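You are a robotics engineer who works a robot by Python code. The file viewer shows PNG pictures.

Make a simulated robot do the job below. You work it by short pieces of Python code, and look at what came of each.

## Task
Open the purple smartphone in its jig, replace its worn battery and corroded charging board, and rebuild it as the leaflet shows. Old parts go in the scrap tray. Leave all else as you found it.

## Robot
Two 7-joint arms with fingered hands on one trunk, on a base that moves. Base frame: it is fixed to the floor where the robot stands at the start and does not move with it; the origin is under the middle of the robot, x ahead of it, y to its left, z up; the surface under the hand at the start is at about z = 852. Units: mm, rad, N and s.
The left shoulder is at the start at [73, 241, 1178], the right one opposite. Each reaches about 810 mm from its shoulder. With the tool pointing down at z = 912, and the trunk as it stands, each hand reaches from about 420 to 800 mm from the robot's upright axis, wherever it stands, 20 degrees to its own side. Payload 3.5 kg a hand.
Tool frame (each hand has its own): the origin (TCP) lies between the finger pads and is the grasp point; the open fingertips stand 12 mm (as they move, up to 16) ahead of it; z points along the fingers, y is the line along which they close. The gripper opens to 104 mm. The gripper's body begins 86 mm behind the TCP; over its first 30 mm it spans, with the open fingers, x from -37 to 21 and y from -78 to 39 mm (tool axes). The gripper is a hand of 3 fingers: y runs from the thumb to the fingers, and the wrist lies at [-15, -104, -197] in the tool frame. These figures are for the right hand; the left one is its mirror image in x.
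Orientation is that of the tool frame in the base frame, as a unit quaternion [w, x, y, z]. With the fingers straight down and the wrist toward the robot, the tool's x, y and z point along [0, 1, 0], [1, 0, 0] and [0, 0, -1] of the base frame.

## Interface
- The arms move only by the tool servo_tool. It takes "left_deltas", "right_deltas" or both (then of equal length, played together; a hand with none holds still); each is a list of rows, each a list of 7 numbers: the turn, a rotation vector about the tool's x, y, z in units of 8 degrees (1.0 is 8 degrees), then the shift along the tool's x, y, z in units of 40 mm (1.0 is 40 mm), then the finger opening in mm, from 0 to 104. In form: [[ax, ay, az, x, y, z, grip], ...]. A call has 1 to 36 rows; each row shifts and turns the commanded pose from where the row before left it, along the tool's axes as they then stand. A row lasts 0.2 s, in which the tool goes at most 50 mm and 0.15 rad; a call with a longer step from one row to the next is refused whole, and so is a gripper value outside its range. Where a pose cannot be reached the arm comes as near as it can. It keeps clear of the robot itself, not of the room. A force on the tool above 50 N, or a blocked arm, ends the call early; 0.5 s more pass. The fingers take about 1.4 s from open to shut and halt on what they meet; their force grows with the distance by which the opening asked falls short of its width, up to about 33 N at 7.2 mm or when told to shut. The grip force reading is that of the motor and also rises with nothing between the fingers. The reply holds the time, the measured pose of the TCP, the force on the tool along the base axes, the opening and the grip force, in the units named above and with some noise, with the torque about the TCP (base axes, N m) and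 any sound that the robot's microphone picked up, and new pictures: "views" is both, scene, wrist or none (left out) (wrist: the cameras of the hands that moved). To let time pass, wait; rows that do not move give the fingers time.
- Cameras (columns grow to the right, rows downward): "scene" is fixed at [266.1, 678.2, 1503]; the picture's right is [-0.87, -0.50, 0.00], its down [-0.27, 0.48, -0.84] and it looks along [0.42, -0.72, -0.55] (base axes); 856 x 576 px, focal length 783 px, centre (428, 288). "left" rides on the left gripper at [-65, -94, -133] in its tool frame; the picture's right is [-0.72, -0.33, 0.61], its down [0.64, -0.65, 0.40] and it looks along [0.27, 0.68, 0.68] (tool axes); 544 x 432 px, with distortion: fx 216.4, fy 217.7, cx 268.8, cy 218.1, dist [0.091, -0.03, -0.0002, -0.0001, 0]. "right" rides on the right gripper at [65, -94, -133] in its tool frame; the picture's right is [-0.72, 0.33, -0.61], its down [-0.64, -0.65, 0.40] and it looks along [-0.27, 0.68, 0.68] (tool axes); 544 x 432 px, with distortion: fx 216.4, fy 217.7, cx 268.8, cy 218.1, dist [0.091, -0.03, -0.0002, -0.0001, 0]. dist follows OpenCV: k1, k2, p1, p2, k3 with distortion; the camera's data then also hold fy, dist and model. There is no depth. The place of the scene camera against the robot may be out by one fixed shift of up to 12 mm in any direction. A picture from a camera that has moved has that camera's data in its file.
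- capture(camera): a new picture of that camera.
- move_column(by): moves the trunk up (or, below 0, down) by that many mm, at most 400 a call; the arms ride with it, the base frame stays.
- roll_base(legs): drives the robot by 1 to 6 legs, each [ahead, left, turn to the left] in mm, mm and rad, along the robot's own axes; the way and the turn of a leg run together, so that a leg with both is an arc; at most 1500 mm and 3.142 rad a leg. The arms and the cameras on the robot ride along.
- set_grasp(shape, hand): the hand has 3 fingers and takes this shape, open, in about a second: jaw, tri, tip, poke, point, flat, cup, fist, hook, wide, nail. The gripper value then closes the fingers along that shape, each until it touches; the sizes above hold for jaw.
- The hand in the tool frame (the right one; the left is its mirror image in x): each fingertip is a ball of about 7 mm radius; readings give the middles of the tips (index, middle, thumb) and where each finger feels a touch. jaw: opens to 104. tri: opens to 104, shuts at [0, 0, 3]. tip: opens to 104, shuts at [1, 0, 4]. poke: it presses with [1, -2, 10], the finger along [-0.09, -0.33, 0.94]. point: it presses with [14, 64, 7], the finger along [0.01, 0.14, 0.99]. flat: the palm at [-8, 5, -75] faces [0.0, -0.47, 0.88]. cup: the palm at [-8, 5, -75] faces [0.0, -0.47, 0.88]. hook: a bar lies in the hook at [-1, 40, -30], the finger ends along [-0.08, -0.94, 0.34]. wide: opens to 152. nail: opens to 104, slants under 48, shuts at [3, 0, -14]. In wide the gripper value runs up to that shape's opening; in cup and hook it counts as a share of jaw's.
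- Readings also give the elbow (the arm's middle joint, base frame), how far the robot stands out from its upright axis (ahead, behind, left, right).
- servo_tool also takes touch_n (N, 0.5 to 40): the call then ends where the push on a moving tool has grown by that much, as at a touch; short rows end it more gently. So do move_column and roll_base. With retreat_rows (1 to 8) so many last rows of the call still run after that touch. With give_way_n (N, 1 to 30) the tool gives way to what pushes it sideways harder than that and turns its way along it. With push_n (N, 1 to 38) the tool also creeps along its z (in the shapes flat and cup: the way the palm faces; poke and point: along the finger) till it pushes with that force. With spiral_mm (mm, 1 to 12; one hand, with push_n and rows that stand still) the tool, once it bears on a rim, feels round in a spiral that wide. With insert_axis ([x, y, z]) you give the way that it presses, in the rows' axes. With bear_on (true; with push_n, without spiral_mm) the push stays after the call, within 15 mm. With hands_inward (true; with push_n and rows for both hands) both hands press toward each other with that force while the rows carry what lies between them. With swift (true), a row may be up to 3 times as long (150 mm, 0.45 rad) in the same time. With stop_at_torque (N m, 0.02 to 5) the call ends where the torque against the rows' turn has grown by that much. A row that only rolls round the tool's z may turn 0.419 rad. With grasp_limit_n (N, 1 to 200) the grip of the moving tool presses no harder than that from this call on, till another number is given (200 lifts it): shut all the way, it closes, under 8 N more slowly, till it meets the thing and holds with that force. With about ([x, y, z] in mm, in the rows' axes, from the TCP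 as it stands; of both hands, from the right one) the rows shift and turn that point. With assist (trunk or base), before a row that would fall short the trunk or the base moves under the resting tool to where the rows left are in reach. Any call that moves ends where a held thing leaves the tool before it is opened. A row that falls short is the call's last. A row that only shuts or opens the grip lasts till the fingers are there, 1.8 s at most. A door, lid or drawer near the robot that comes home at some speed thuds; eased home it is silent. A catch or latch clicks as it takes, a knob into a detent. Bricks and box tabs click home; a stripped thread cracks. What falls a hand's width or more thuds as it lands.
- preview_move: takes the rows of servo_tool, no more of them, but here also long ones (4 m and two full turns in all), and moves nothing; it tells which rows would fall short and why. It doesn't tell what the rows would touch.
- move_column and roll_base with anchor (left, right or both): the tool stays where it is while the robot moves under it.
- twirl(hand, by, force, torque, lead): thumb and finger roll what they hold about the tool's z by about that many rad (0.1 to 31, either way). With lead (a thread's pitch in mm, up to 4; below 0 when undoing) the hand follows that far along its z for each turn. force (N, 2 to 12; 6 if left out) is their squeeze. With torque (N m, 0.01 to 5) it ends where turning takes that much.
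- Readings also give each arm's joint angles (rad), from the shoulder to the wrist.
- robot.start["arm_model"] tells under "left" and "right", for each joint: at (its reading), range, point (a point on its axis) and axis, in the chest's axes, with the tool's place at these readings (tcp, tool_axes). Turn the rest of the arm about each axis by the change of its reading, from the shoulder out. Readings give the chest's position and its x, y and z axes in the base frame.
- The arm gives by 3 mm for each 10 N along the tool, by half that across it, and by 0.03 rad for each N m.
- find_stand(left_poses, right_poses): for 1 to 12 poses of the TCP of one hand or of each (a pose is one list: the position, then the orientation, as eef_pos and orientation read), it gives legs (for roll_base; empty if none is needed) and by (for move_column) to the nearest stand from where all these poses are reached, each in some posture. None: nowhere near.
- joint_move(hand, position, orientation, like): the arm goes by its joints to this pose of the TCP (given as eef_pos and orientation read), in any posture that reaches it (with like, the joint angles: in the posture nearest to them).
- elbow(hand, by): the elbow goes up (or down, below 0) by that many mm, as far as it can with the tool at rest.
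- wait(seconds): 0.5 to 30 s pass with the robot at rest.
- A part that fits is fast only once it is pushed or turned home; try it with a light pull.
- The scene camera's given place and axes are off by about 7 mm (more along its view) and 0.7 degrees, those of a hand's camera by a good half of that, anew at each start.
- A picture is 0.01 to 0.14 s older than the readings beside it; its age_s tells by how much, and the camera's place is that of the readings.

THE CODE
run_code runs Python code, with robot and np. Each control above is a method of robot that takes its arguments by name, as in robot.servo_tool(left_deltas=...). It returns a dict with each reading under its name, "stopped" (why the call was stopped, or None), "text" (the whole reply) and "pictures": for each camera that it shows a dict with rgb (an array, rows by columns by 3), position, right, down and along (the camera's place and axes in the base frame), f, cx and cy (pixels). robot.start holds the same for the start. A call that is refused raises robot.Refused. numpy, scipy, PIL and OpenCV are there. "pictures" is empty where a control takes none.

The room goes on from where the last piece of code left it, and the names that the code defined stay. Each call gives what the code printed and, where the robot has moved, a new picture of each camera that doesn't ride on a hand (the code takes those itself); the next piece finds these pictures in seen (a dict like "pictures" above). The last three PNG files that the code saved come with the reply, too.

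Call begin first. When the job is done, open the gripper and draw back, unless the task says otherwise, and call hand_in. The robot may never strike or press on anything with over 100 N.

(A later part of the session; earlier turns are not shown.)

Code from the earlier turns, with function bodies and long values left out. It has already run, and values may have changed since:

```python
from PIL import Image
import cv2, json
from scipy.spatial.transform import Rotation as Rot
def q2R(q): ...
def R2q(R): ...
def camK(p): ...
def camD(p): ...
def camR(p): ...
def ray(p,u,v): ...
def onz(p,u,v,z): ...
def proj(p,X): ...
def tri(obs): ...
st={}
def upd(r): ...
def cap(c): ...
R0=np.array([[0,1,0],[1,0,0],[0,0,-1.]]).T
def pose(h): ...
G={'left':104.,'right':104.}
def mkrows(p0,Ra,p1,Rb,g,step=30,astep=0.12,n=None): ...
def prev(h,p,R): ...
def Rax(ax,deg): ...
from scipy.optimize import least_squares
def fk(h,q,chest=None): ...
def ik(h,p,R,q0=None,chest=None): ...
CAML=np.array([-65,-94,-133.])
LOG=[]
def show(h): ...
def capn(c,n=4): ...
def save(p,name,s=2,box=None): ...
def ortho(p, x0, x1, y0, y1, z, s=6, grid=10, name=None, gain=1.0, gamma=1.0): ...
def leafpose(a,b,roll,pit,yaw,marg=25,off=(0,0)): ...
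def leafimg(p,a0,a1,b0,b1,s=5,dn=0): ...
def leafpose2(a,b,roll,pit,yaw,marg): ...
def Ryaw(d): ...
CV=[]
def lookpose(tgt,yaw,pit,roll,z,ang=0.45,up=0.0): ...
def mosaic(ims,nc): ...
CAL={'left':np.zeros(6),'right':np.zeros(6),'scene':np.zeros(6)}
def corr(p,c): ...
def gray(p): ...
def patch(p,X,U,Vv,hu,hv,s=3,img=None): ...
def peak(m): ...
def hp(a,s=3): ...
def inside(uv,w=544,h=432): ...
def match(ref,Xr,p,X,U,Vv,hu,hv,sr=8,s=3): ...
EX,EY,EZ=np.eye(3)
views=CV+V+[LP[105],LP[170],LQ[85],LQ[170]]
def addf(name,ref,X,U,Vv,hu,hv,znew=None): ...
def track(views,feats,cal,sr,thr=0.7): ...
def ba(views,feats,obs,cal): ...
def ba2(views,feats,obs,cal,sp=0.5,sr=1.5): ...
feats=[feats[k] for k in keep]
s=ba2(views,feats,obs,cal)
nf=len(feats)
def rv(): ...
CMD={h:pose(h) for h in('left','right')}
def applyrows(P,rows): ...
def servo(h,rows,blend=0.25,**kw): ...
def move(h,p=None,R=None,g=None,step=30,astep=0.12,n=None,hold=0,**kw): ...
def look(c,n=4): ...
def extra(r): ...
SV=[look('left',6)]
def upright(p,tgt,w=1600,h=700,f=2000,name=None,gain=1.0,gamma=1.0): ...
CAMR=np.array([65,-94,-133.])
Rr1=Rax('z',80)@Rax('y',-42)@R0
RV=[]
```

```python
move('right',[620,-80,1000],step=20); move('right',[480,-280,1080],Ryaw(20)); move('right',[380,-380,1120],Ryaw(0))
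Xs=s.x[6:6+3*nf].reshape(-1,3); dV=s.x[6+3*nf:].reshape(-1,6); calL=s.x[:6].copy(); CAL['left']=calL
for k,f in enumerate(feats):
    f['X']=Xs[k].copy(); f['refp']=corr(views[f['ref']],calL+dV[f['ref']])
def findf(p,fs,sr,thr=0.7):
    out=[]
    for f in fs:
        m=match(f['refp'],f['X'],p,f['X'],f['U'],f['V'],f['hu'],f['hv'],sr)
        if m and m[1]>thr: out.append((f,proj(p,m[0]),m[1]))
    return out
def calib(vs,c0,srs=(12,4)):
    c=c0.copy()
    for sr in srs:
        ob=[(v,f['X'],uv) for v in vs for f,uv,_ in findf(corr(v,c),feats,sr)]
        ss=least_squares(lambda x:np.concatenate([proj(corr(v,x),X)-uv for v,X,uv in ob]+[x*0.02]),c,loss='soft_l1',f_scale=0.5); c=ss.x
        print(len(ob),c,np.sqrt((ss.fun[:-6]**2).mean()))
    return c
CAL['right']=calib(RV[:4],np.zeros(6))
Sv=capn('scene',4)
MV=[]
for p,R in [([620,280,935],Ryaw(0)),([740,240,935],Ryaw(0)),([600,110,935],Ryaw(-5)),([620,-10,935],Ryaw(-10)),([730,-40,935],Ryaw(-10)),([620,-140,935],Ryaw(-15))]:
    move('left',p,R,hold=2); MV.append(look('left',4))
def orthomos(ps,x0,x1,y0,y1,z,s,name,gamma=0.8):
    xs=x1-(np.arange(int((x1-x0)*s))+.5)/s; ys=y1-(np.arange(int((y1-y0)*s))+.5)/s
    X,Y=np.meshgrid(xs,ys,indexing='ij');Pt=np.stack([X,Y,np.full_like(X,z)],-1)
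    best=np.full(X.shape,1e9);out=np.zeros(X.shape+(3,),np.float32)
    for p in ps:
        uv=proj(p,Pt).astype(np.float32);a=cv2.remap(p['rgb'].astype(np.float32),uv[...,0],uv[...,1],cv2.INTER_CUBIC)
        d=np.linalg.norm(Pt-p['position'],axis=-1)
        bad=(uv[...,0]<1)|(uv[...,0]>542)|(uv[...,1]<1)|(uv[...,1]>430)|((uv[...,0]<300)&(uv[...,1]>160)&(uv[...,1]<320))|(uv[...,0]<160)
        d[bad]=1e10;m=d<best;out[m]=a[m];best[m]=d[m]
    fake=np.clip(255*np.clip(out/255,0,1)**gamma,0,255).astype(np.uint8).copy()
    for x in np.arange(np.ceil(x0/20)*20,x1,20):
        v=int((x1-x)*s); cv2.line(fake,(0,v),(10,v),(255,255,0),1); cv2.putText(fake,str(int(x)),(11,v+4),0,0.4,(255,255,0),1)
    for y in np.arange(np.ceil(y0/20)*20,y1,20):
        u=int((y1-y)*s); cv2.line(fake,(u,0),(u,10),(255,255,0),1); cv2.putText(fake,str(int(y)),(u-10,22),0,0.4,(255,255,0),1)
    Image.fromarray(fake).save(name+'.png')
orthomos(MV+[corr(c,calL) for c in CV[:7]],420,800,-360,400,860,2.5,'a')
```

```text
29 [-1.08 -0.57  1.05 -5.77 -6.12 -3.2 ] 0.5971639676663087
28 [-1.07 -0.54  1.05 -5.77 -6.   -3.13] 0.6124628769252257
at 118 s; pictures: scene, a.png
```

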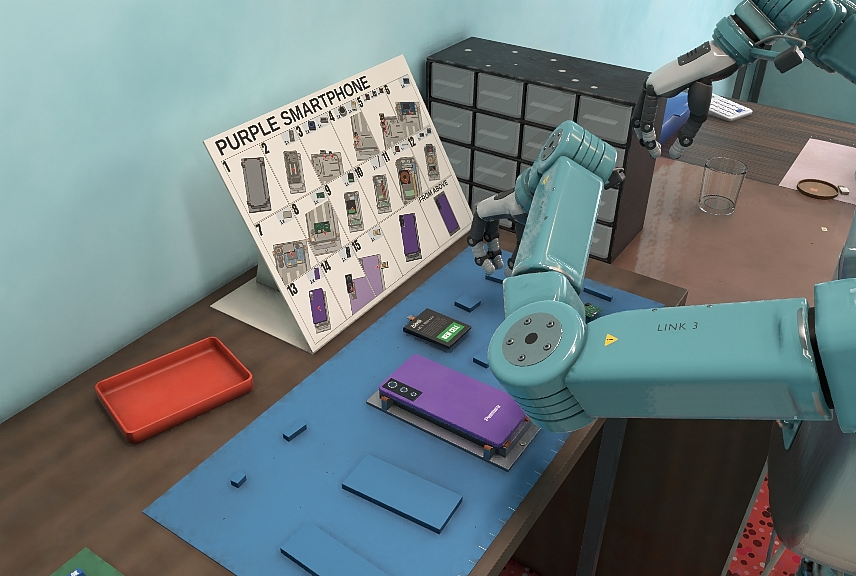

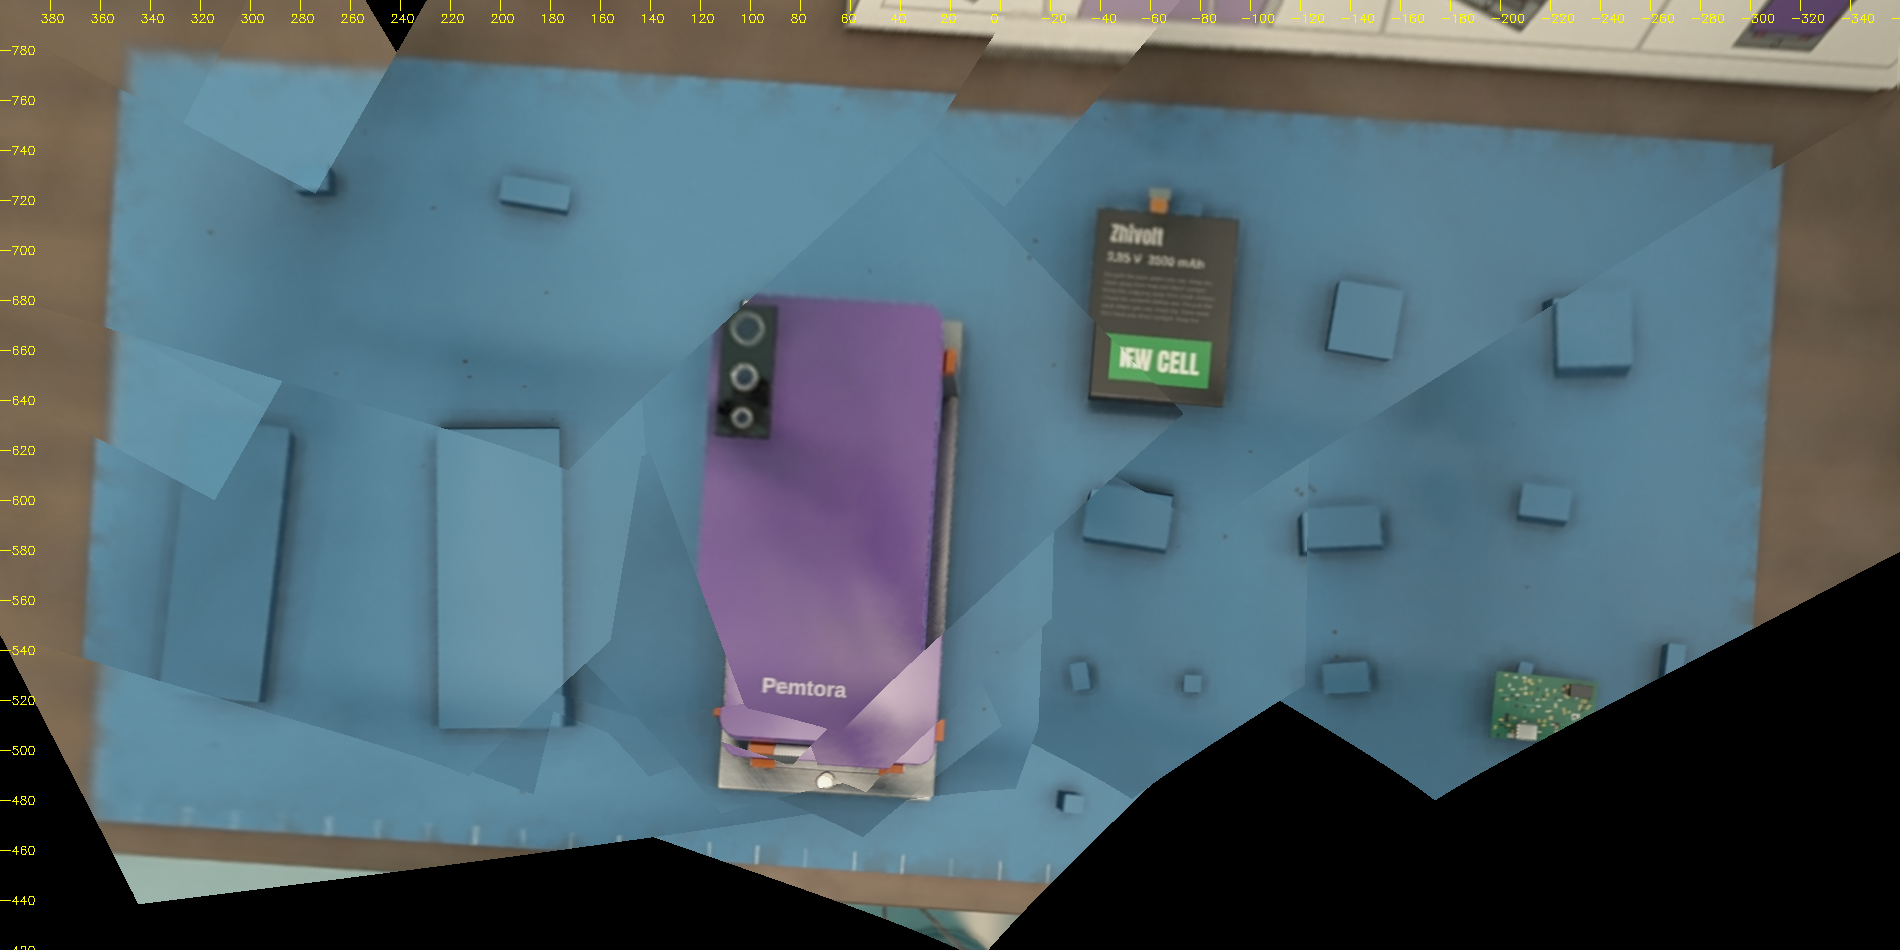

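```python
def refine(p,fs,sr=3,sp=0.6,srot=1.5,thr=0.75,cam='left',verbose=False):
    fd=findf(p,fs,sr,thr); c0=CAL[cam]
    if not fd: 
        if verbose: print('no landmarks')
        return p
    ss=least_squares(lambda d:np.concatenate([(proj(corr(p,c0+d),f['X'])-uv)/0.2 for f,uv,_ in fd]+[d/np.r_[[sp]*3,[srot]*3]]),np.zeros(6),loss='soft_l1',f_scale=2)
    if verbose: print([f['name'] for f,_,_ in fd],'d',ss.x,'rms',np.sqrt((ss.fun[:-6]**2).mean())*0.2)
    q=corr(p,c0+ss.x); q['d']=ss.x; return q
def edgepts(p,A,B,n,sr=2.0,chan=None,sign=0):
    # search along the in-plane normal (horizontal) for the strongest colour step
    A=np.array(A,float);B=np.array(B,float);t=(B-A)/np.linalg.norm(B-A);nn=np.cross(t,EZ);nn/=np.linalg.norm(nn)
    ds=np.arange(-sr-1,sr+1.01,0.1);out=[]
    img=p['rgb'].astype(np.float32)
    for a in np.linspace(0,1,n):
        X=A+(B-A)*a
        Pt=X+ds[None,:,None]*nn+np.linspace(-1.5,1.5,7)[:,None,None]*t
        uv=proj(p,Pt).astype(np.float32)
        if not inside(uv,img.shape[1],img.shape[0]): continue
        pr=cv2.remap(img,uv[...,0],uv[...,1],cv2.INTER_CUBIC).mean(0)
        if chan is not None: pr=(pr@np.array(chan,np.float32))[:,None]
        g=np.gradient(cv2.GaussianBlur(pr,(1,0),sigmaX=0.01,sigmaY=3),axis=0)
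        g=np.linalg.norm(g,axis=1) if not sign else sign*g[:,0]
        i=10+np.argmax(g[10:-10]); 
        if i in(10,len(ds)-11): continue
        out.append((X+nn*ds[i],g[i]*10))
    return out
CVr=[corr(CV[j],calL+dV[j]) for j in range(len(CV))]
def frame(cx,cy,yaw): 
    return np.array([cx,cy,0.]),Rax('z',yaw)
def fitrect(ps,r,z,sr=2.0,chan=None,sides='all',fixsize=False,trim=6,verbose=True,only_far=True,sign=0):
    r=np.array(r,float)
    for it in range(2):
        o,Rm=frame(*r[:3]);Lh,Wh=r[3]/2,r[4]/2;data=[]
        for p in ps:
            for k,(ax,sg) in enumerate([(0,1),(0,-1),(1,1),(1,-1)]):
                if sides!='all' and k not in sides: continue
                nrm=Rm[:,ax]*sg; mid=o+nrm*(Lh,Wh)[ax]+EZ*z; t=np.cross(EZ,nrm); hl=(Wh,Lh)[ax]-trim
                if only_far and (p['position']-mid)@nrm>0: continue
                pts=edgepts(p,mid-t*hl,mid+t*hl,max(3,int(hl/2)),sr,chan,sign)
                data+=[(k,X,w) for X,w in pts]
        def res(x):
            o,Rm=frame(*x[:3]);out=[]
            for k,X,w in data:
                l=Rm.T@(X-o);ax=k//2;sg=1-2*(k%2);out.append(sg*l[ax]-x[3+ax]/2)
            return np.r_[out,(x-r)*np.array([.01,.01,.01]+([100,100] if fixsize else [.01,.01]))]
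        ss=least_squares(res,r,loss='cauchy',f_scale=0.2);r=ss.x;sr=min(sr,1.5)
    if verbose: print('rect',r,'n',[sum(d[0]==k for d in data) for k in range(4)],'med',np.median(np.abs(ss.fun[:-5])).round(2))
    return r
rc=fitrect(CVr,[579,63,-3.3,165,79],884.2,3.0,chan=[1,-1,0],sign=-1)
rc2=fitrect(CVr,rc,884.2,2.0,chan=[1,-1,0],only_far=False,sign=-1)
for z in (883.5,885): fitrect(CVr,rc,z,2.0,chan=[1,-1,0],sign=-1)
for j in [0,1,3,4,5,7,9,10]: fitrect([CVr[j]],rc,884.2,1.5,chan=[1,-1,0],sign=-1,fixsize=True)
```

```text
rect [580.04  64.24  -3.72 166.72  79.05] n [180, 53, 262, 335] med 0.2
rect [580.01  64.31  -3.7  166.75  79.28] n [180, 71, 385, 398] med 0.21
rect [580.19  64.19  -3.7  167.32  79.49] n [179, 53, 262, 335] med 0.11
rect [579.8   64.31  -3.74 165.95  78.67] n [182, 53, 261, 335] med 0.31
rect [580.02  63.99  -3.66 166.72  79.05] n [16, 4, 36, 31] med 0.1
rect [579.76  64.22  -3.69 166.72  79.05] n [16, 0, 32, 24] med 0.01
rect [580.13  64.2   -3.67 166.72  79.05] n [16, 10, 33, 33] med 0.11
rect [580.02  64.06  -3.63 166.72  79.05] n [16, 11, 38, 0] med 0.11
rect [579.94  64.39  -3.76 166.72  79.05] n [15, 11, 33, 38] med 0.16
rect [580.06  64.5   -3.73 166.72  79.05] n [16, 0, 0, 31] med 0.01
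rect [580.25  64.51  -3.66 166.72  79.05] n [11, 1, 0, 38] med 0.03
rect [580.3   64.42  -3.62 166.72  79.05] n [10, 16, 0, 38] med 0.1
at 118 s; pictures: none, as the robot has not moved
```

```python
PO=np.array([580.1,64.2,0]);PY=-3.7;PR=Rax('z',PY)
def ph(u,v,z): return PO+PR@np.array([u,v,z],float)
def toph(X): return PR.T@(np.array(X,float)-PO)
def tips(h):
    p,R=pose(h); return p+np.array(st[h+'_fingertips'])@R.T
def F(h): return np.array(st[h+'_ft_force'])
def wait(t=0.5): return upd(robot.wait(seconds=t))
def down(h,dist,step=0.6,tn=2.0,d=(0,0,-1),**kw):
    p,R=CMD[h]
    return move(h,p+np.array(d,float)*dist,step=step,touch_n=tn,**kw)
move('left',[600,50,960],Ryaw(-30))
for nm,xy,z0 in [('cover',(600,55),902),('pad',(570,200),880),('mat',(570,255),874)]:
    move('left',[*xy,930],Ryaw(-30)); move('left',[*xy,z0],step=10,hold=1)
    r=down('left',16); extra(r); wait()
    print(nm,pose('left')[0],'tip bottoms',tips('left')[:,2]-7,F('left'))
    move('left',[*xy,930],step=15)
print(r['text'])
```

```text
STOPPED: stopped in row 14 (left hand): the force on the tool changed by as much as was asked; the commanded pose now lies on the row's line, as far along as the tool got
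  > left_touch: [-, -, [-3.6, -16.6, 12.2]]
  > stopped in row 14 (left hand): the force on the tool changed by as much as was asked; the commanded pose now lies on the row's line, as far along as the tool got
cover [597.5  54.6 895.6] tip bottoms [884.75 884.64 885.42] [-0.2 -0.3 -0.1]
STOPPED: stopped in row 16 (left hand): the force on the tool changed by as much as was asked; the commanded pose now lies on the row's line, as far along as the tool got
  > left_touch: [-, -, [-3.7, -16.2, 12.1]]
  > stopped in row 16 (left hand): the force on the tool changed by as much as was asked; the commanded pose now lies on the row's line, as far along as the tool got
pad [570.1 198.8 872.8] tip bottoms [861.97 861.7  862.66] [ 0.5 -0.9  1.4]
STOPPED: stopped in row 17 (left hand): the force on the tool changed by as much as was asked; the commanded pose now lies on the row's line, as far along as the tool got
  > stopped in row 17 (left hand): the force on the tool changed by as much as was asked; the commanded pose now lies on the row's line, as far along as the tool got
mat [571.4 254.2 863.8] tip bottoms [853.08 852.89 854.71] [ 0.7 -0.4 -0.7]
time_s: 141.4
left_eef_pos: [571.4, 254.1, 863.8]
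left_orientation: [0.003, 0.868, 0.497, 0.002]
left_ft_force: [0.4, -0.2, 0.3]
left_moment: [0.01, 0.01, 0.0]
left_finger_gap: 13.2
left_finger_force: 0.1
left_shape: jaw
left_fingertips: [[-6.0, 12.1, 3.8], [10.2, 11.8, 4.0], [0.5, -13.1, 2.6]]
left_joint angles: [0.733, 1.326, -0.826, 1.869, 1.354, -0.766, -0.077]
left_elbow: [232.9, 424.7, 1112.8]
right_eef_pos: [468.9, -292.8, 1086.8]
right_orientation: [0.0, 0.592, 0.806, -0.003]
right_ft_force: [0.6, 0.7, 0.3]
right_moment: [0.01, -0.02, -0.02]
right_finger_gap: 8.2
right_finger_force: 0.0
right_shape: jaw
right_fingertips: [[5.8, 12.1, 4.2], [-10.8, 12.0, 3.9], [0.2, -13.0, 3.4]]
right_joint angles: [1.672, 1.051, -1.0, 2.51, 1.4, -1.634, 1.101]
right_elbow: [336.2, -594.4, 1184.6]
left joints allow a turn about the tool's z of: [2.967, -2.793]
trunk travel left (down, up): [-275.0, 479.0]
robot x, y, heading: [90.3, -105.4, -0.001]
stands out: [535.0, 240.0, 596.0, 559.0]
chest position: [144.2, -106.7, 1180.9]
chest axes: [[0.9889, 0.0015, -0.1484], [-0.0015, 1.0, 0.0], [0.1484, 0.0002, 0.9889]]
stopped in row 17 (left hand): the force on the tool changed by as much as was asked; the commanded pose now lies on the row's line, as far along as the tool got
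at 143 s; pictures: scene
```

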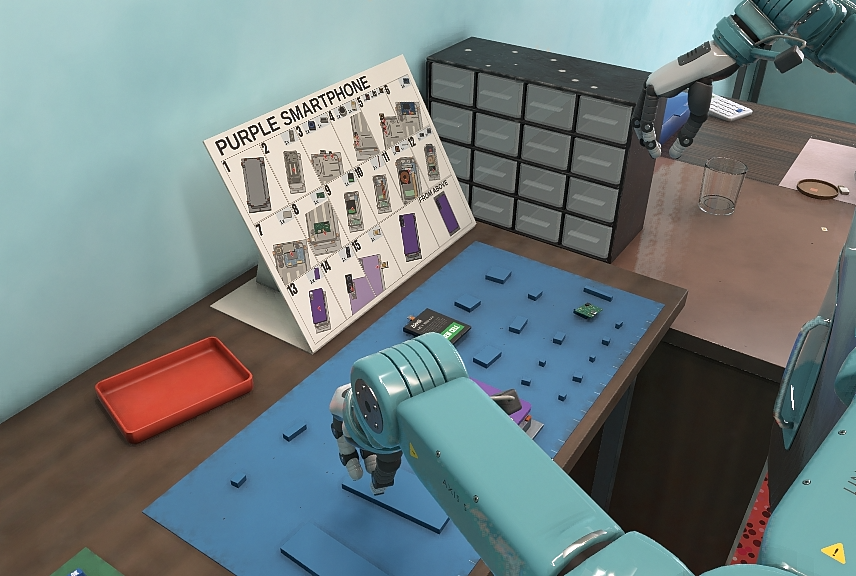

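```python
RC=Ryaw(PY-90)
move('left',ph(0,0,930),RC,g=80,hold=4); show('left')
move('left',g=100,hold=3); show('left')
move('left',ph(0,0,903),step=10,hold=2); show('left')
p=look('left'); p=refine(p,feats,verbose=True)
def draw(p,pts,col=(255,255,0),s=2,im=None,r=3):
    if im is None: im=cv2.resize(np.clip(p['rgb'],0,255).astype(np.uint8),None,fx=s,fy=s,interpolation=cv2.INTER_CUBIC)
    for X in pts:
        u,v=(proj(p,X)+0.5)*s-0.5; cv2.circle(im,(int(round(u)),int(round(v))),r,col,1)
    return im
im=draw(p,tips('left'),r=4); im=draw(p,[ph(u,v,883.7) for u in(-83.6,0,83.6) for v in(-39.7,39.7)],(0,255,0),im=im)
Image.fromarray(im).save('a.png'); print([toph(t) for t in tips('left')])
```

```text
left pos [580.7, 63.9, 931.3] q [-0.001, 0.999, -0.032, -0.002] F [-0.3, 0.3, -0.4] M [-0.02, 0.01, 0.01] gap 77.8 gf 0.0 tips [[-5.9, 47.0, 3.7], [11.3, 46.1, 3.6], [-0.2, -48.3, 3.5]] j [1.15, 0.716, -0.878, 1.606, 1.663, -1.464, -0.908]
left pos [580.7, 63.9, 931.2] q [-0.001, 0.999, -0.032, -0.002] F [0.3, 0.3, -0.1] M [-0.03, 0.0, -0.03] gap 94.4 gf 0.0 tips [[-6.3, 55.8, 3.7], [11.7, 57.0, 4.1], [-0.5, -58.2, 2.8]] j [1.15, 0.716, -0.878, 1.606, 1.663, -1.464, -0.908]
left pos [580.6, 64.6, 904.4] q [-0.001, 0.999, -0.032, -0.002] F [-0.6, 0.0, -0.1] M [-0.01, 0.02, 0.01] gap 94.4 gf 0.1 tips [[-6.3, 55.8, 3.7], [11.7, 57.0, 4.1], [-0.5, -58.2, 2.8]] j [1.115, 0.726, -0.916, 1.592, 1.655, -1.407, -0.951]
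['logo', '13'] d [ 0.38  0.34 -0.44  1.02 -0.05  0.9 ] rms 0.036116323808427324
[array([ -5.81, -55.36, 900.62]), array([ 12.19, -56.55, 900.15]), array([ -0.07,  58.64, 901.71])]
at 153 s; pictures: scene, a.png
```

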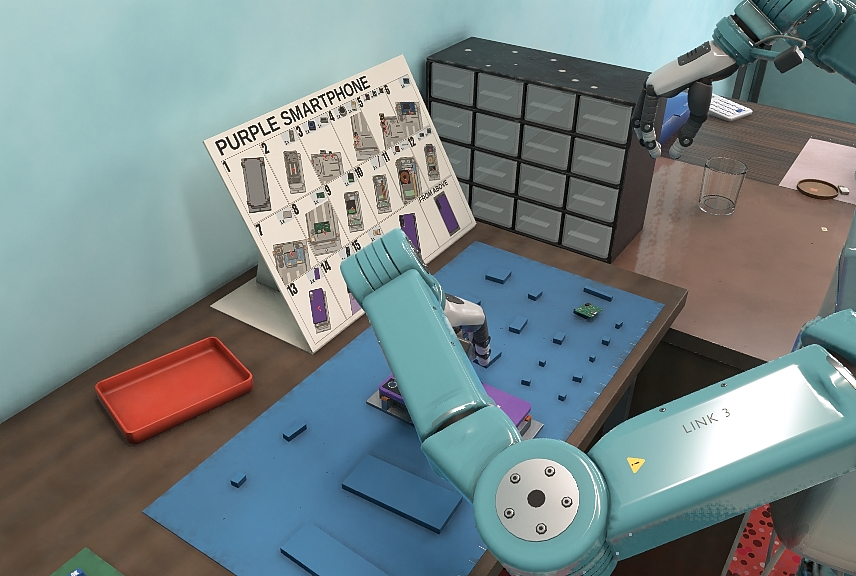

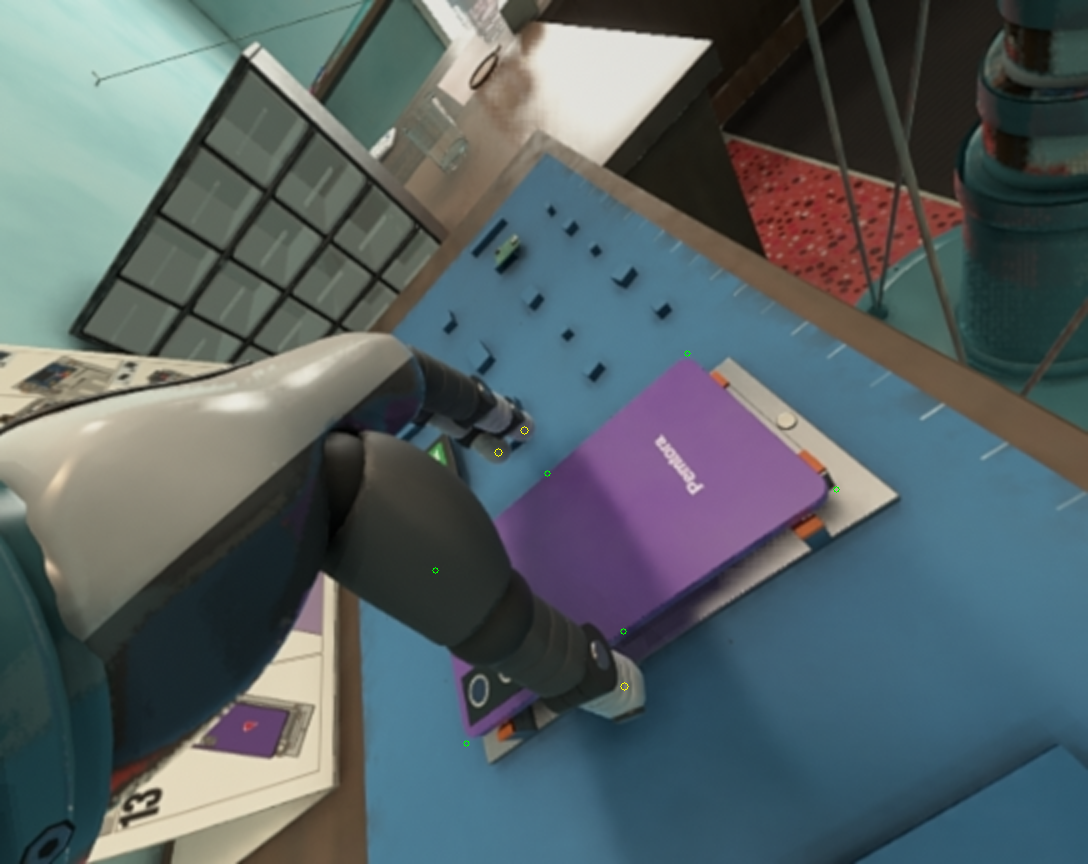

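```python
move('left',ph(-1,0,890),g=92,step=5,hold=2)
r=move('left',ph(-1,0,884),step=1.5,touch_n=3,hold=1); show('left'); print([toph(t) for t in tips('left')])
r=move('left',g=84,hold=1)
r=move('left',g=60,hold=4,grasp_limit_n=16); show('left'); extra(r); print([toph(t) for t in tips('left')])
p=refine(look('left'),feats,verbose=True); COV0=p; COVpose0=pose('left')
upright(p,ph(0,40,880),w=1400,h=900,f=1100,name='a',gamma=0.8);
```

```text
left pos [579.4, 64.7, 884.0] q [-0.001, 0.999, -0.032, -0.002] F [0.0, 0.0, 0.2] M [0.01, 0.01, 0.02] gap 91.8 gf 0.1 tips [[-5.5, 53.2, 4.0], [11.5, 52.9, 3.6], [0.1, -53.3, 2.6]] j [1.077, 0.719, -0.925, 1.576, 1.632, -1.374, -0.983]
[array([ -6.22, -52.74, 879.92]), array([ 10.78, -52.43, 880.25]), array([ -0.67,  53.76, 881.5 ])]
left pos [579.5, 65.0, 884.0] q [-0.001, 0.999, -0.032, -0.002] F [1.7, 1.2, 0.9] M [0.02, -0.01, 0.0] gap 74.6 gf 15.5 tips [[-6.5, 43.1, 4.3], [11.0, 44.6, 4.0], [-0.3, -45.2, 2.9]] j [1.077, 0.719, -0.925, 1.576, 1.632, -1.375, -0.983]
  > left_mean force: [0.11, 0.22, 0.29]
  > left_touch: [[-5.4, 39.0, 3.4], [11.4, 39.2, 3.6], [0.1, -40.0, 3.0]]
  > right_mean force: [0.28, -0.24, 0.11]
[array([ -7.14, -42.34, 879.65]), array([ 10.36, -43.83, 879.87]), array([ -0.99,  45.96, 881.19])]
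['logo'] d [ 0.39 -0.17 -0.09 -0.17 -0.39  0.05] rms 0.022786987382565193
at 159 s; pictures: scene, a.png
```

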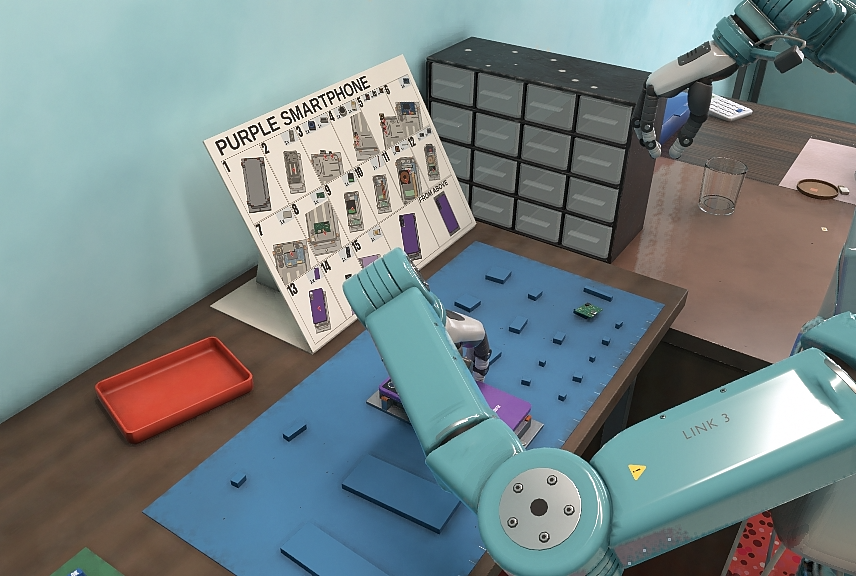

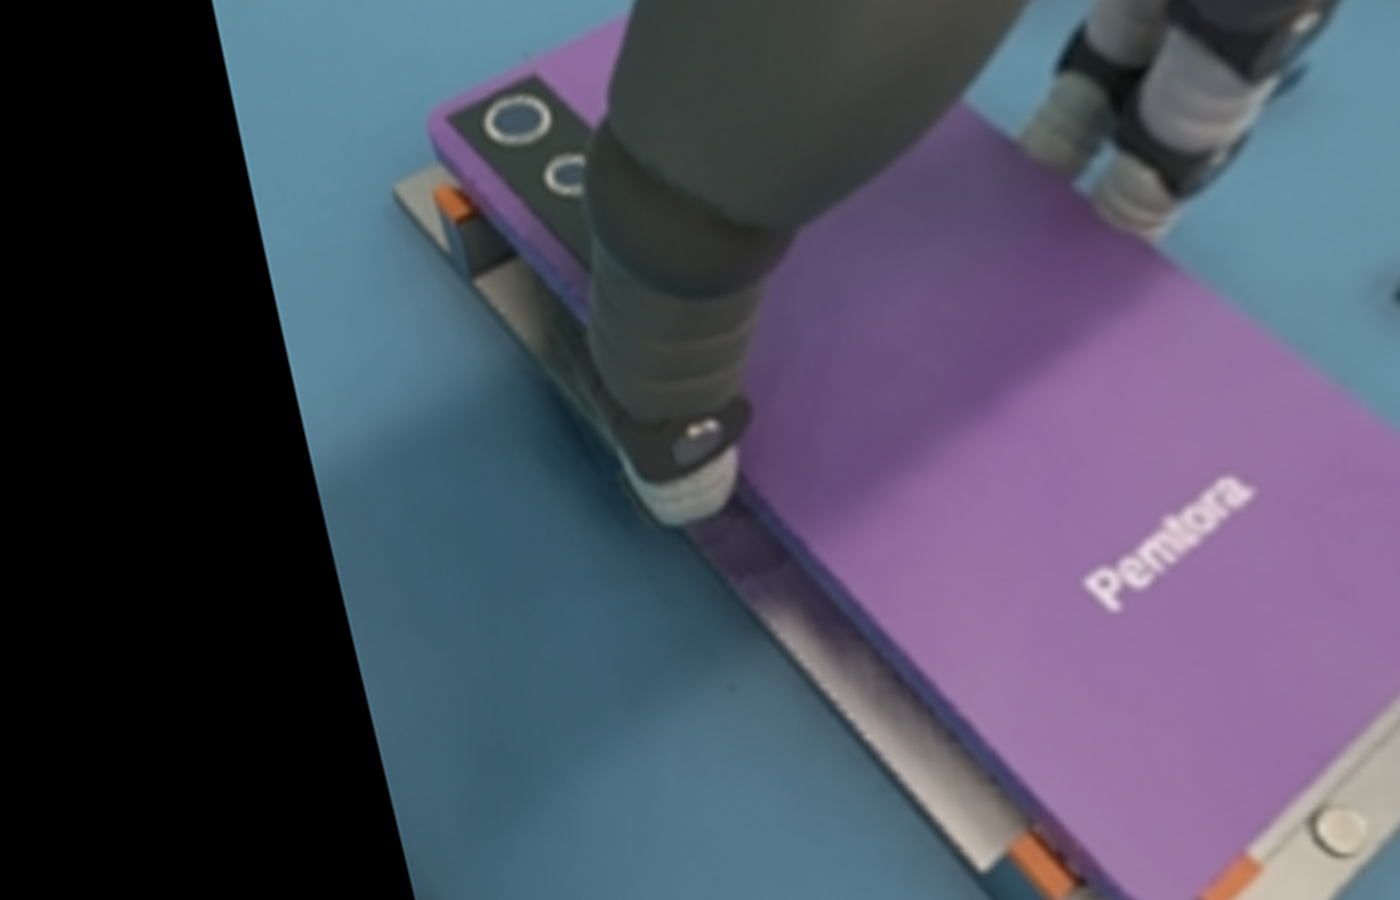

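```python
def mf(h): 
    return np.array(st.get(h+'_mean force',st[h+'_ft_force']))
def touch(r,h='left'):
    for l in r['text'].split('\n'):
        if l.startswith(h+'_touch'): return l
    return None
def sounds(r): return [l for l in r['text'].split('\n') if 'sound' in l or 'click' in l or 'thud' in l or 'hear' in l]
def pull(h,n,dz=1.0,fmax=14,d=(0,0,1)):
    for i in range(n):
        r=move(h,CMD[h][0]+np.array(d)*dz,hold=2,blend=0)
        f=np.array(r.get(h+'_mean force',r[h+'_ft_force']))
        print(i,pose(h)[0],'F',f,'M',r[h+'_moment'],'gap',r[h+'_finger_gap'],r[h+'_finger_force'],touch(r,h),sounds(r))
        if np.linalg.norm(f)>fmax or r['stopped']: break
    return r
r=pull('left',9)
p=look('left'); upright(p,ph(0,40,880),w=1400,h=900,f=1100,name='a',gamma=0.8);
```

```text
0 [579.3  65.2 884.3] F [ 1.07 -1.81 -1.75] M [0.03, -0.02, -0.01] gap 74.5 16.0 left_touch: [[-6.0, 38.9, 3.5], [10.7, 39.6, 3.5], [-0.2, -38.9, 2.9]] []
1 [578.9  64.4 884.3] F [ 1.27 -2.9  -4.04] M [0.0, 0.01, 0.07] gap 74.5 15.8 left_touch: [[-6.0, 40.3, 3.7], [11.3, 39.8, 4.2], [-0.1, -40.4, 3.2]] []
2 [578.9  64.4 884.3] F [ 1.47 -2.91 -3.87] M [0.05, -0.02, 0.03] gap 74.4 15.7 left_touch: [[-5.8, 40.2, 3.6], [10.7, 40.2, 4.1], [0.5, -39.9, 3.1]] []
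3 [578.8  64.5 884.6] F [ 2.08 -3.1  -5.76] M [0.0, 0.02, 0.05] gap 74.5 16.1 left_touch: [[-5.5, 40.0, 4.1], [10.8, 39.7, 4.2], [1.0, -39.8, 2.9]] []
4 [579.   65.4 884.3] F [ 2.45 -3.77 -8.08] M [0.01, 0.02, 0.05] gap 74.5 16.0 left_touch: [[-5.8, 39.4, 3.6], [10.8, 39.9, 3.5], [-0.6, -40.2, 2.6]] []
5 [579.   65.5 884.3] F [ 2.41 -3.93 -7.66] M [0.01, -0.01, 0.03] gap 74.6 15.6 left_touch: [[-6.0, 39.9, 4.7], [11.2, 39.8, 3.9], [-0.3, -39.1, 3.1]] []
6 [579.7  65.9 885.5] F [ 2.5  -3.97 -8.96] M [0.02, -0.02, 0.03] gap 74.7 15.8 left_touch: [[-5.6, 39.9, 4.4], [9.8, 40.0, 3.7], [0.0, -39.0, 3.3]] []
7 [579.3  65.3 890.7] F [ 2.09 -1.13 -0.28] M [0.03, 0.03, -0.02] gap 74.5 15.9 left_touch: [[-6.6, 39.3, 4.0], [11.5, 39.7, 3.2], [0.2, -39.6, 3.1]] ['heard: pop']
8 [579.9  65.9 891.1] F [ 3.38 -1.39 -0.96] M [0.02, 0.02, -0.01] gap 74.4 16.2 left_touch: [[-4.5, 40.2, 4.3], [11.0, 39.3, 3.7], [0.3, -41.0, 2.4]] []
at 165 s; pictures: scene, a.png
```

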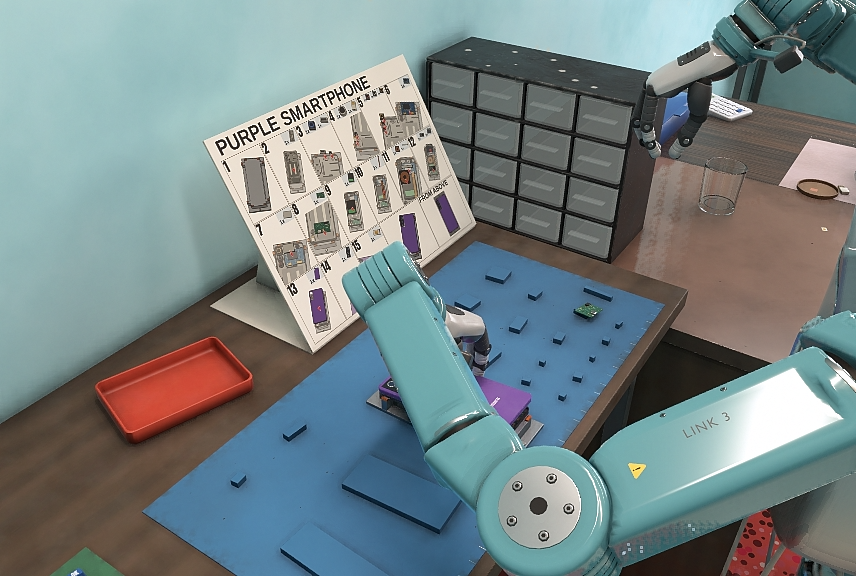

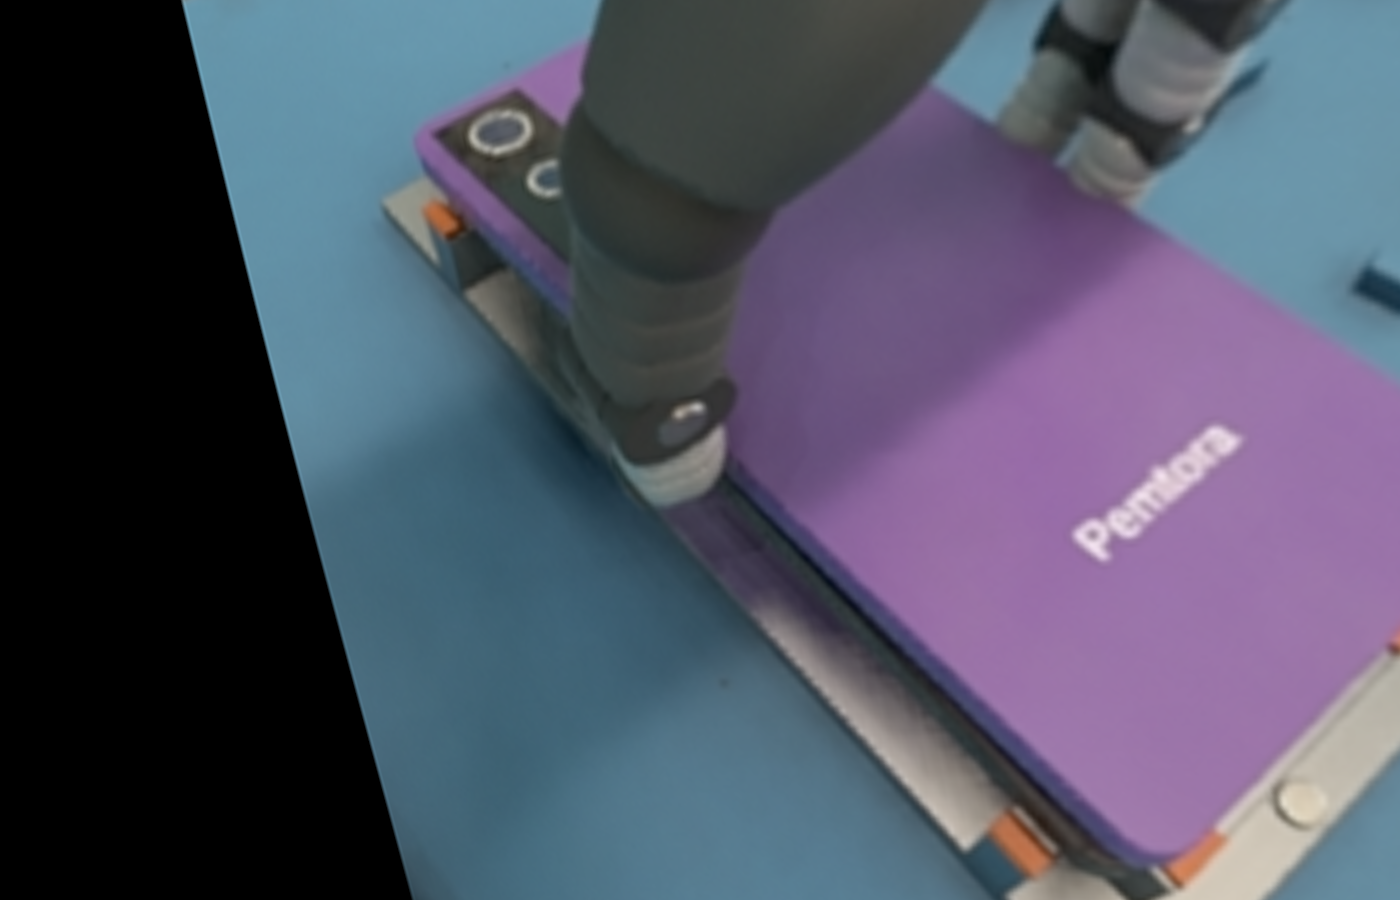

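```python
r=pull('left',1,1.0,d=(0.8,-0.4,0.5))
r=pull('left',5,1.5,fmax=8)
p=look('left'); upright(p,ph(0,40,880),w=1400,h=900,f=1100,name='a',gamma=0.8);
```

```text
0 [580.2  64.8 892.1] F [ 2.35 -1.05 -0.94] M [0.05, -0.01, -0.02] gap 74.4 16.3 left_touch: [[-4.4, 41.0, 4.2], [10.6, 40.6, 3.6], [-0.5, -39.6, 2.5]] []
0 [579.8  64.9 894. ] F [ 1.67 -0.31 -0.69] M [0.03, 0.01, -0.01] gap 74.1 15.6 left_touch: [[-4.9, 39.7, 3.6], [11.1, 40.1, 4.1], [-0.8, -39.5, 2.4]] []
1 [579.4  65.4 894. ] F [ 0.5  -0.48 -0.99] M [0.0, 0.05, -0.02] gap 74.1 16.2 left_touch: [[-6.4, 40.0, 3.9], [10.8, 40.5, 4.0], [-0.9, -38.6, 2.6]] []
2 [580.1  64.9 895.8] F [ 2.07  0.54 -1.21] M [0.06, 0.01, 0.04] gap 74.4 16.3 left_touch: [[-5.3, 39.3, 3.8], [11.2, 39.9, 3.9], [0.3, -40.1, 3.0]] []
3 [579.7  66.5 897.7] F [ 3.75 -0.32 -2.04] M [0.02, 0.04, 0.03] gap 74.4 16.4 left_touch: [[-5.7, 40.3, 4.2], [10.7, 39.9, 3.6], [0.0, -39.4, 3.3]] []
4 [580.1  66.5 898.2] F [ 1.72 -0.23 -1.55] M [-0.01, 0.06, 0.01] gap 74.4 16.0 left_touch: [[-4.8, 39.2, 4.0], [11.7, 39.8, 4.0], [-0.2, -40.2, 3.0]] []
at 170 s; pictures: scene, a.png
```

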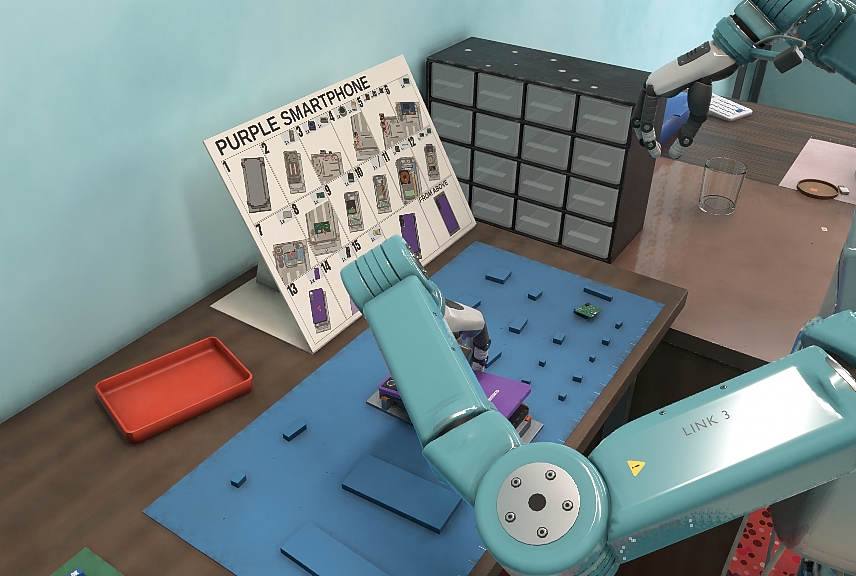

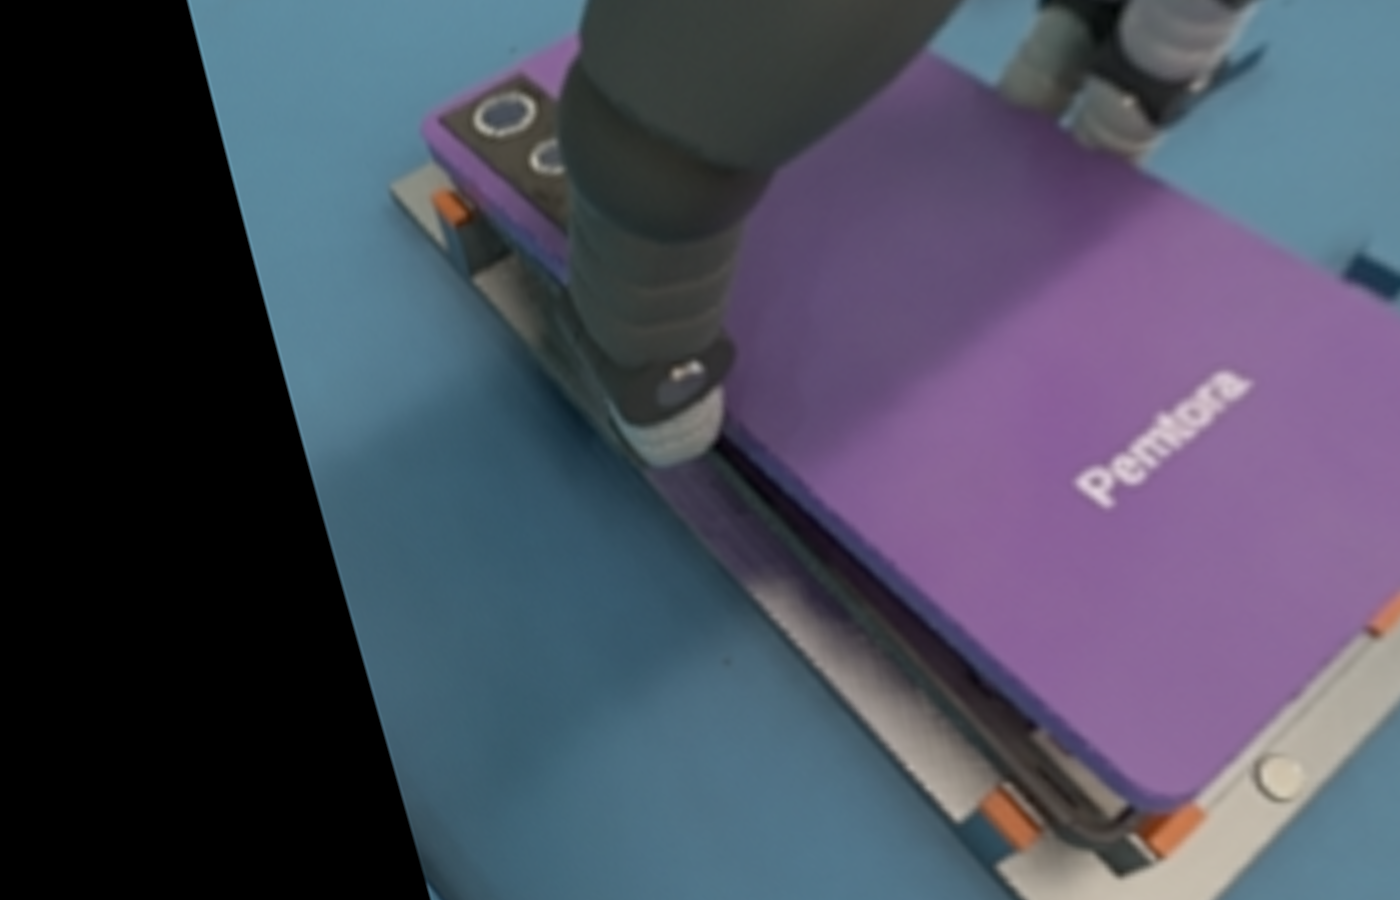

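```python
r=pull('left',3,0.9,d=(1,-0.2,0),fmax=6)
p=look('left'); upright(p,ph(0,40,880),w=1400,h=900,f=1100,name='a',gamma=0.8);
```

```text
0 [581.7  64.3 900. ] F [ 1.4  -0.12 -0.78] M [0.02, 0.02, 0.03] gap 74.4 15.8 left_touch: [[-5.4, 39.6, 4.6], [11.2, 40.5, 3.7], [-0.3, -40.4, 2.8]] []
1 [581.9  64.8 900.6] F [ 0.56 -0.03 -0.15] M [-0.04, -0.02, -0.02] gap 73.3 16.4 left_touch: [[-6.3, 39.4, 4.0], [12.5, 38.9, 4.2], [-1.9, -39.6, 2.9]] []
2 [582.8  63.3 900.4] F [ 0.06  0.01 -0.51] M [-0.03, 0.01, -0.05] gap 73.6 16.2 left_touch: [[-5.8, 39.9, 3.9], [11.4, 39.0, 3.7], [-0.1, -40.0, 3.3]] []
at 172 s; pictures: scene, a.png
```

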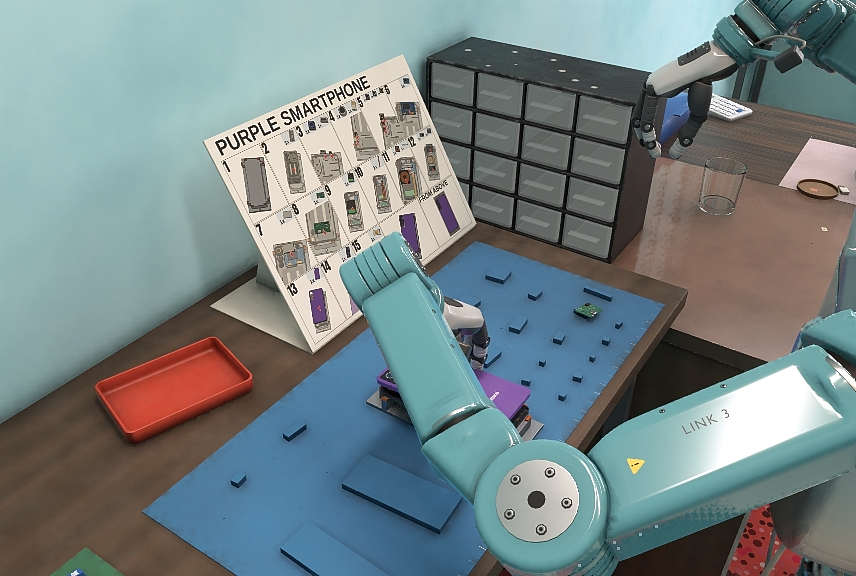

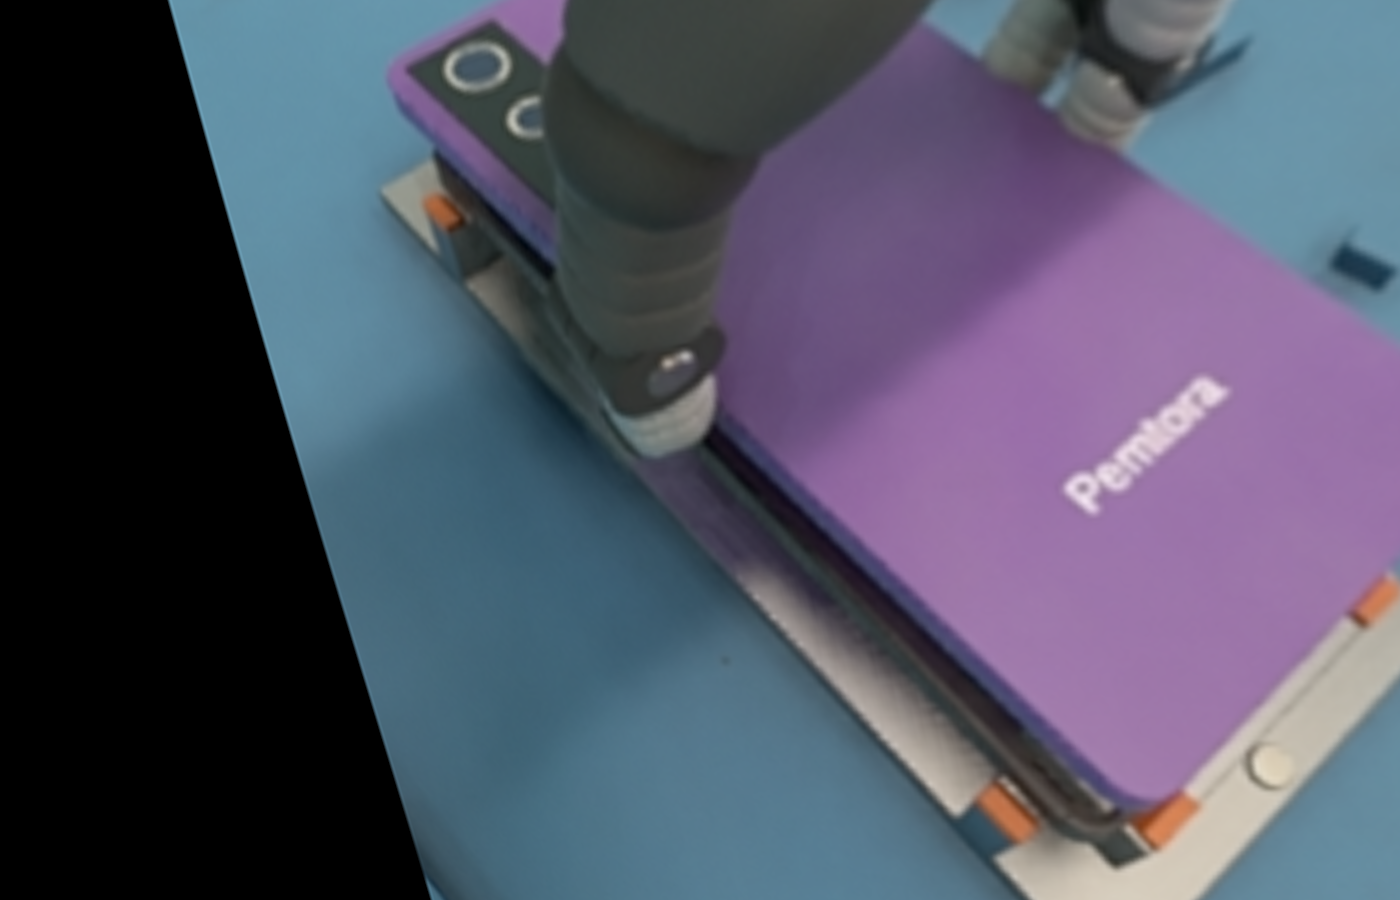

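```python
r=move('left',CMD['left'][0]+[0,0,35],step=6,hold=1); print(touch(r),F('left'))
r=move('left',[570,255,925],Ryaw(0),step=12,astep=0.08,hold=1); print(touch(r)); 
r=move('left',[570,255,882],step=8,hold=2); show('left')
p=look('left'); save(p,'a'); 
```

```text
left_touch: [[-5.7, 38.6, 3.9], [10.5, 40.1, 3.9], [0.6, -39.8, 3.0]] [ 0.6  0.2 -1. ]
left_touch: [[-6.7, 39.1, 3.9], [10.9, 39.1, 4.1], [0.4, -40.4, 3.0]]
left pos [569.8, 255.7, 880.9] q [0.002, 0.706, 0.708, -0.001] F [-0.8, 0.0, -0.3] M [0.03, -0.03, 0.0] gap 74.3 gf 15.9 tips [[-6.8, 44.1, 3.7], [11.4, 45.1, 4.0], [0.0, -44.9, 3.6]] j [0.709, 1.312, -0.784, 2.066, 0.826, -1.007, 0.819]
at 180 s; pictures: scene, a.png
```

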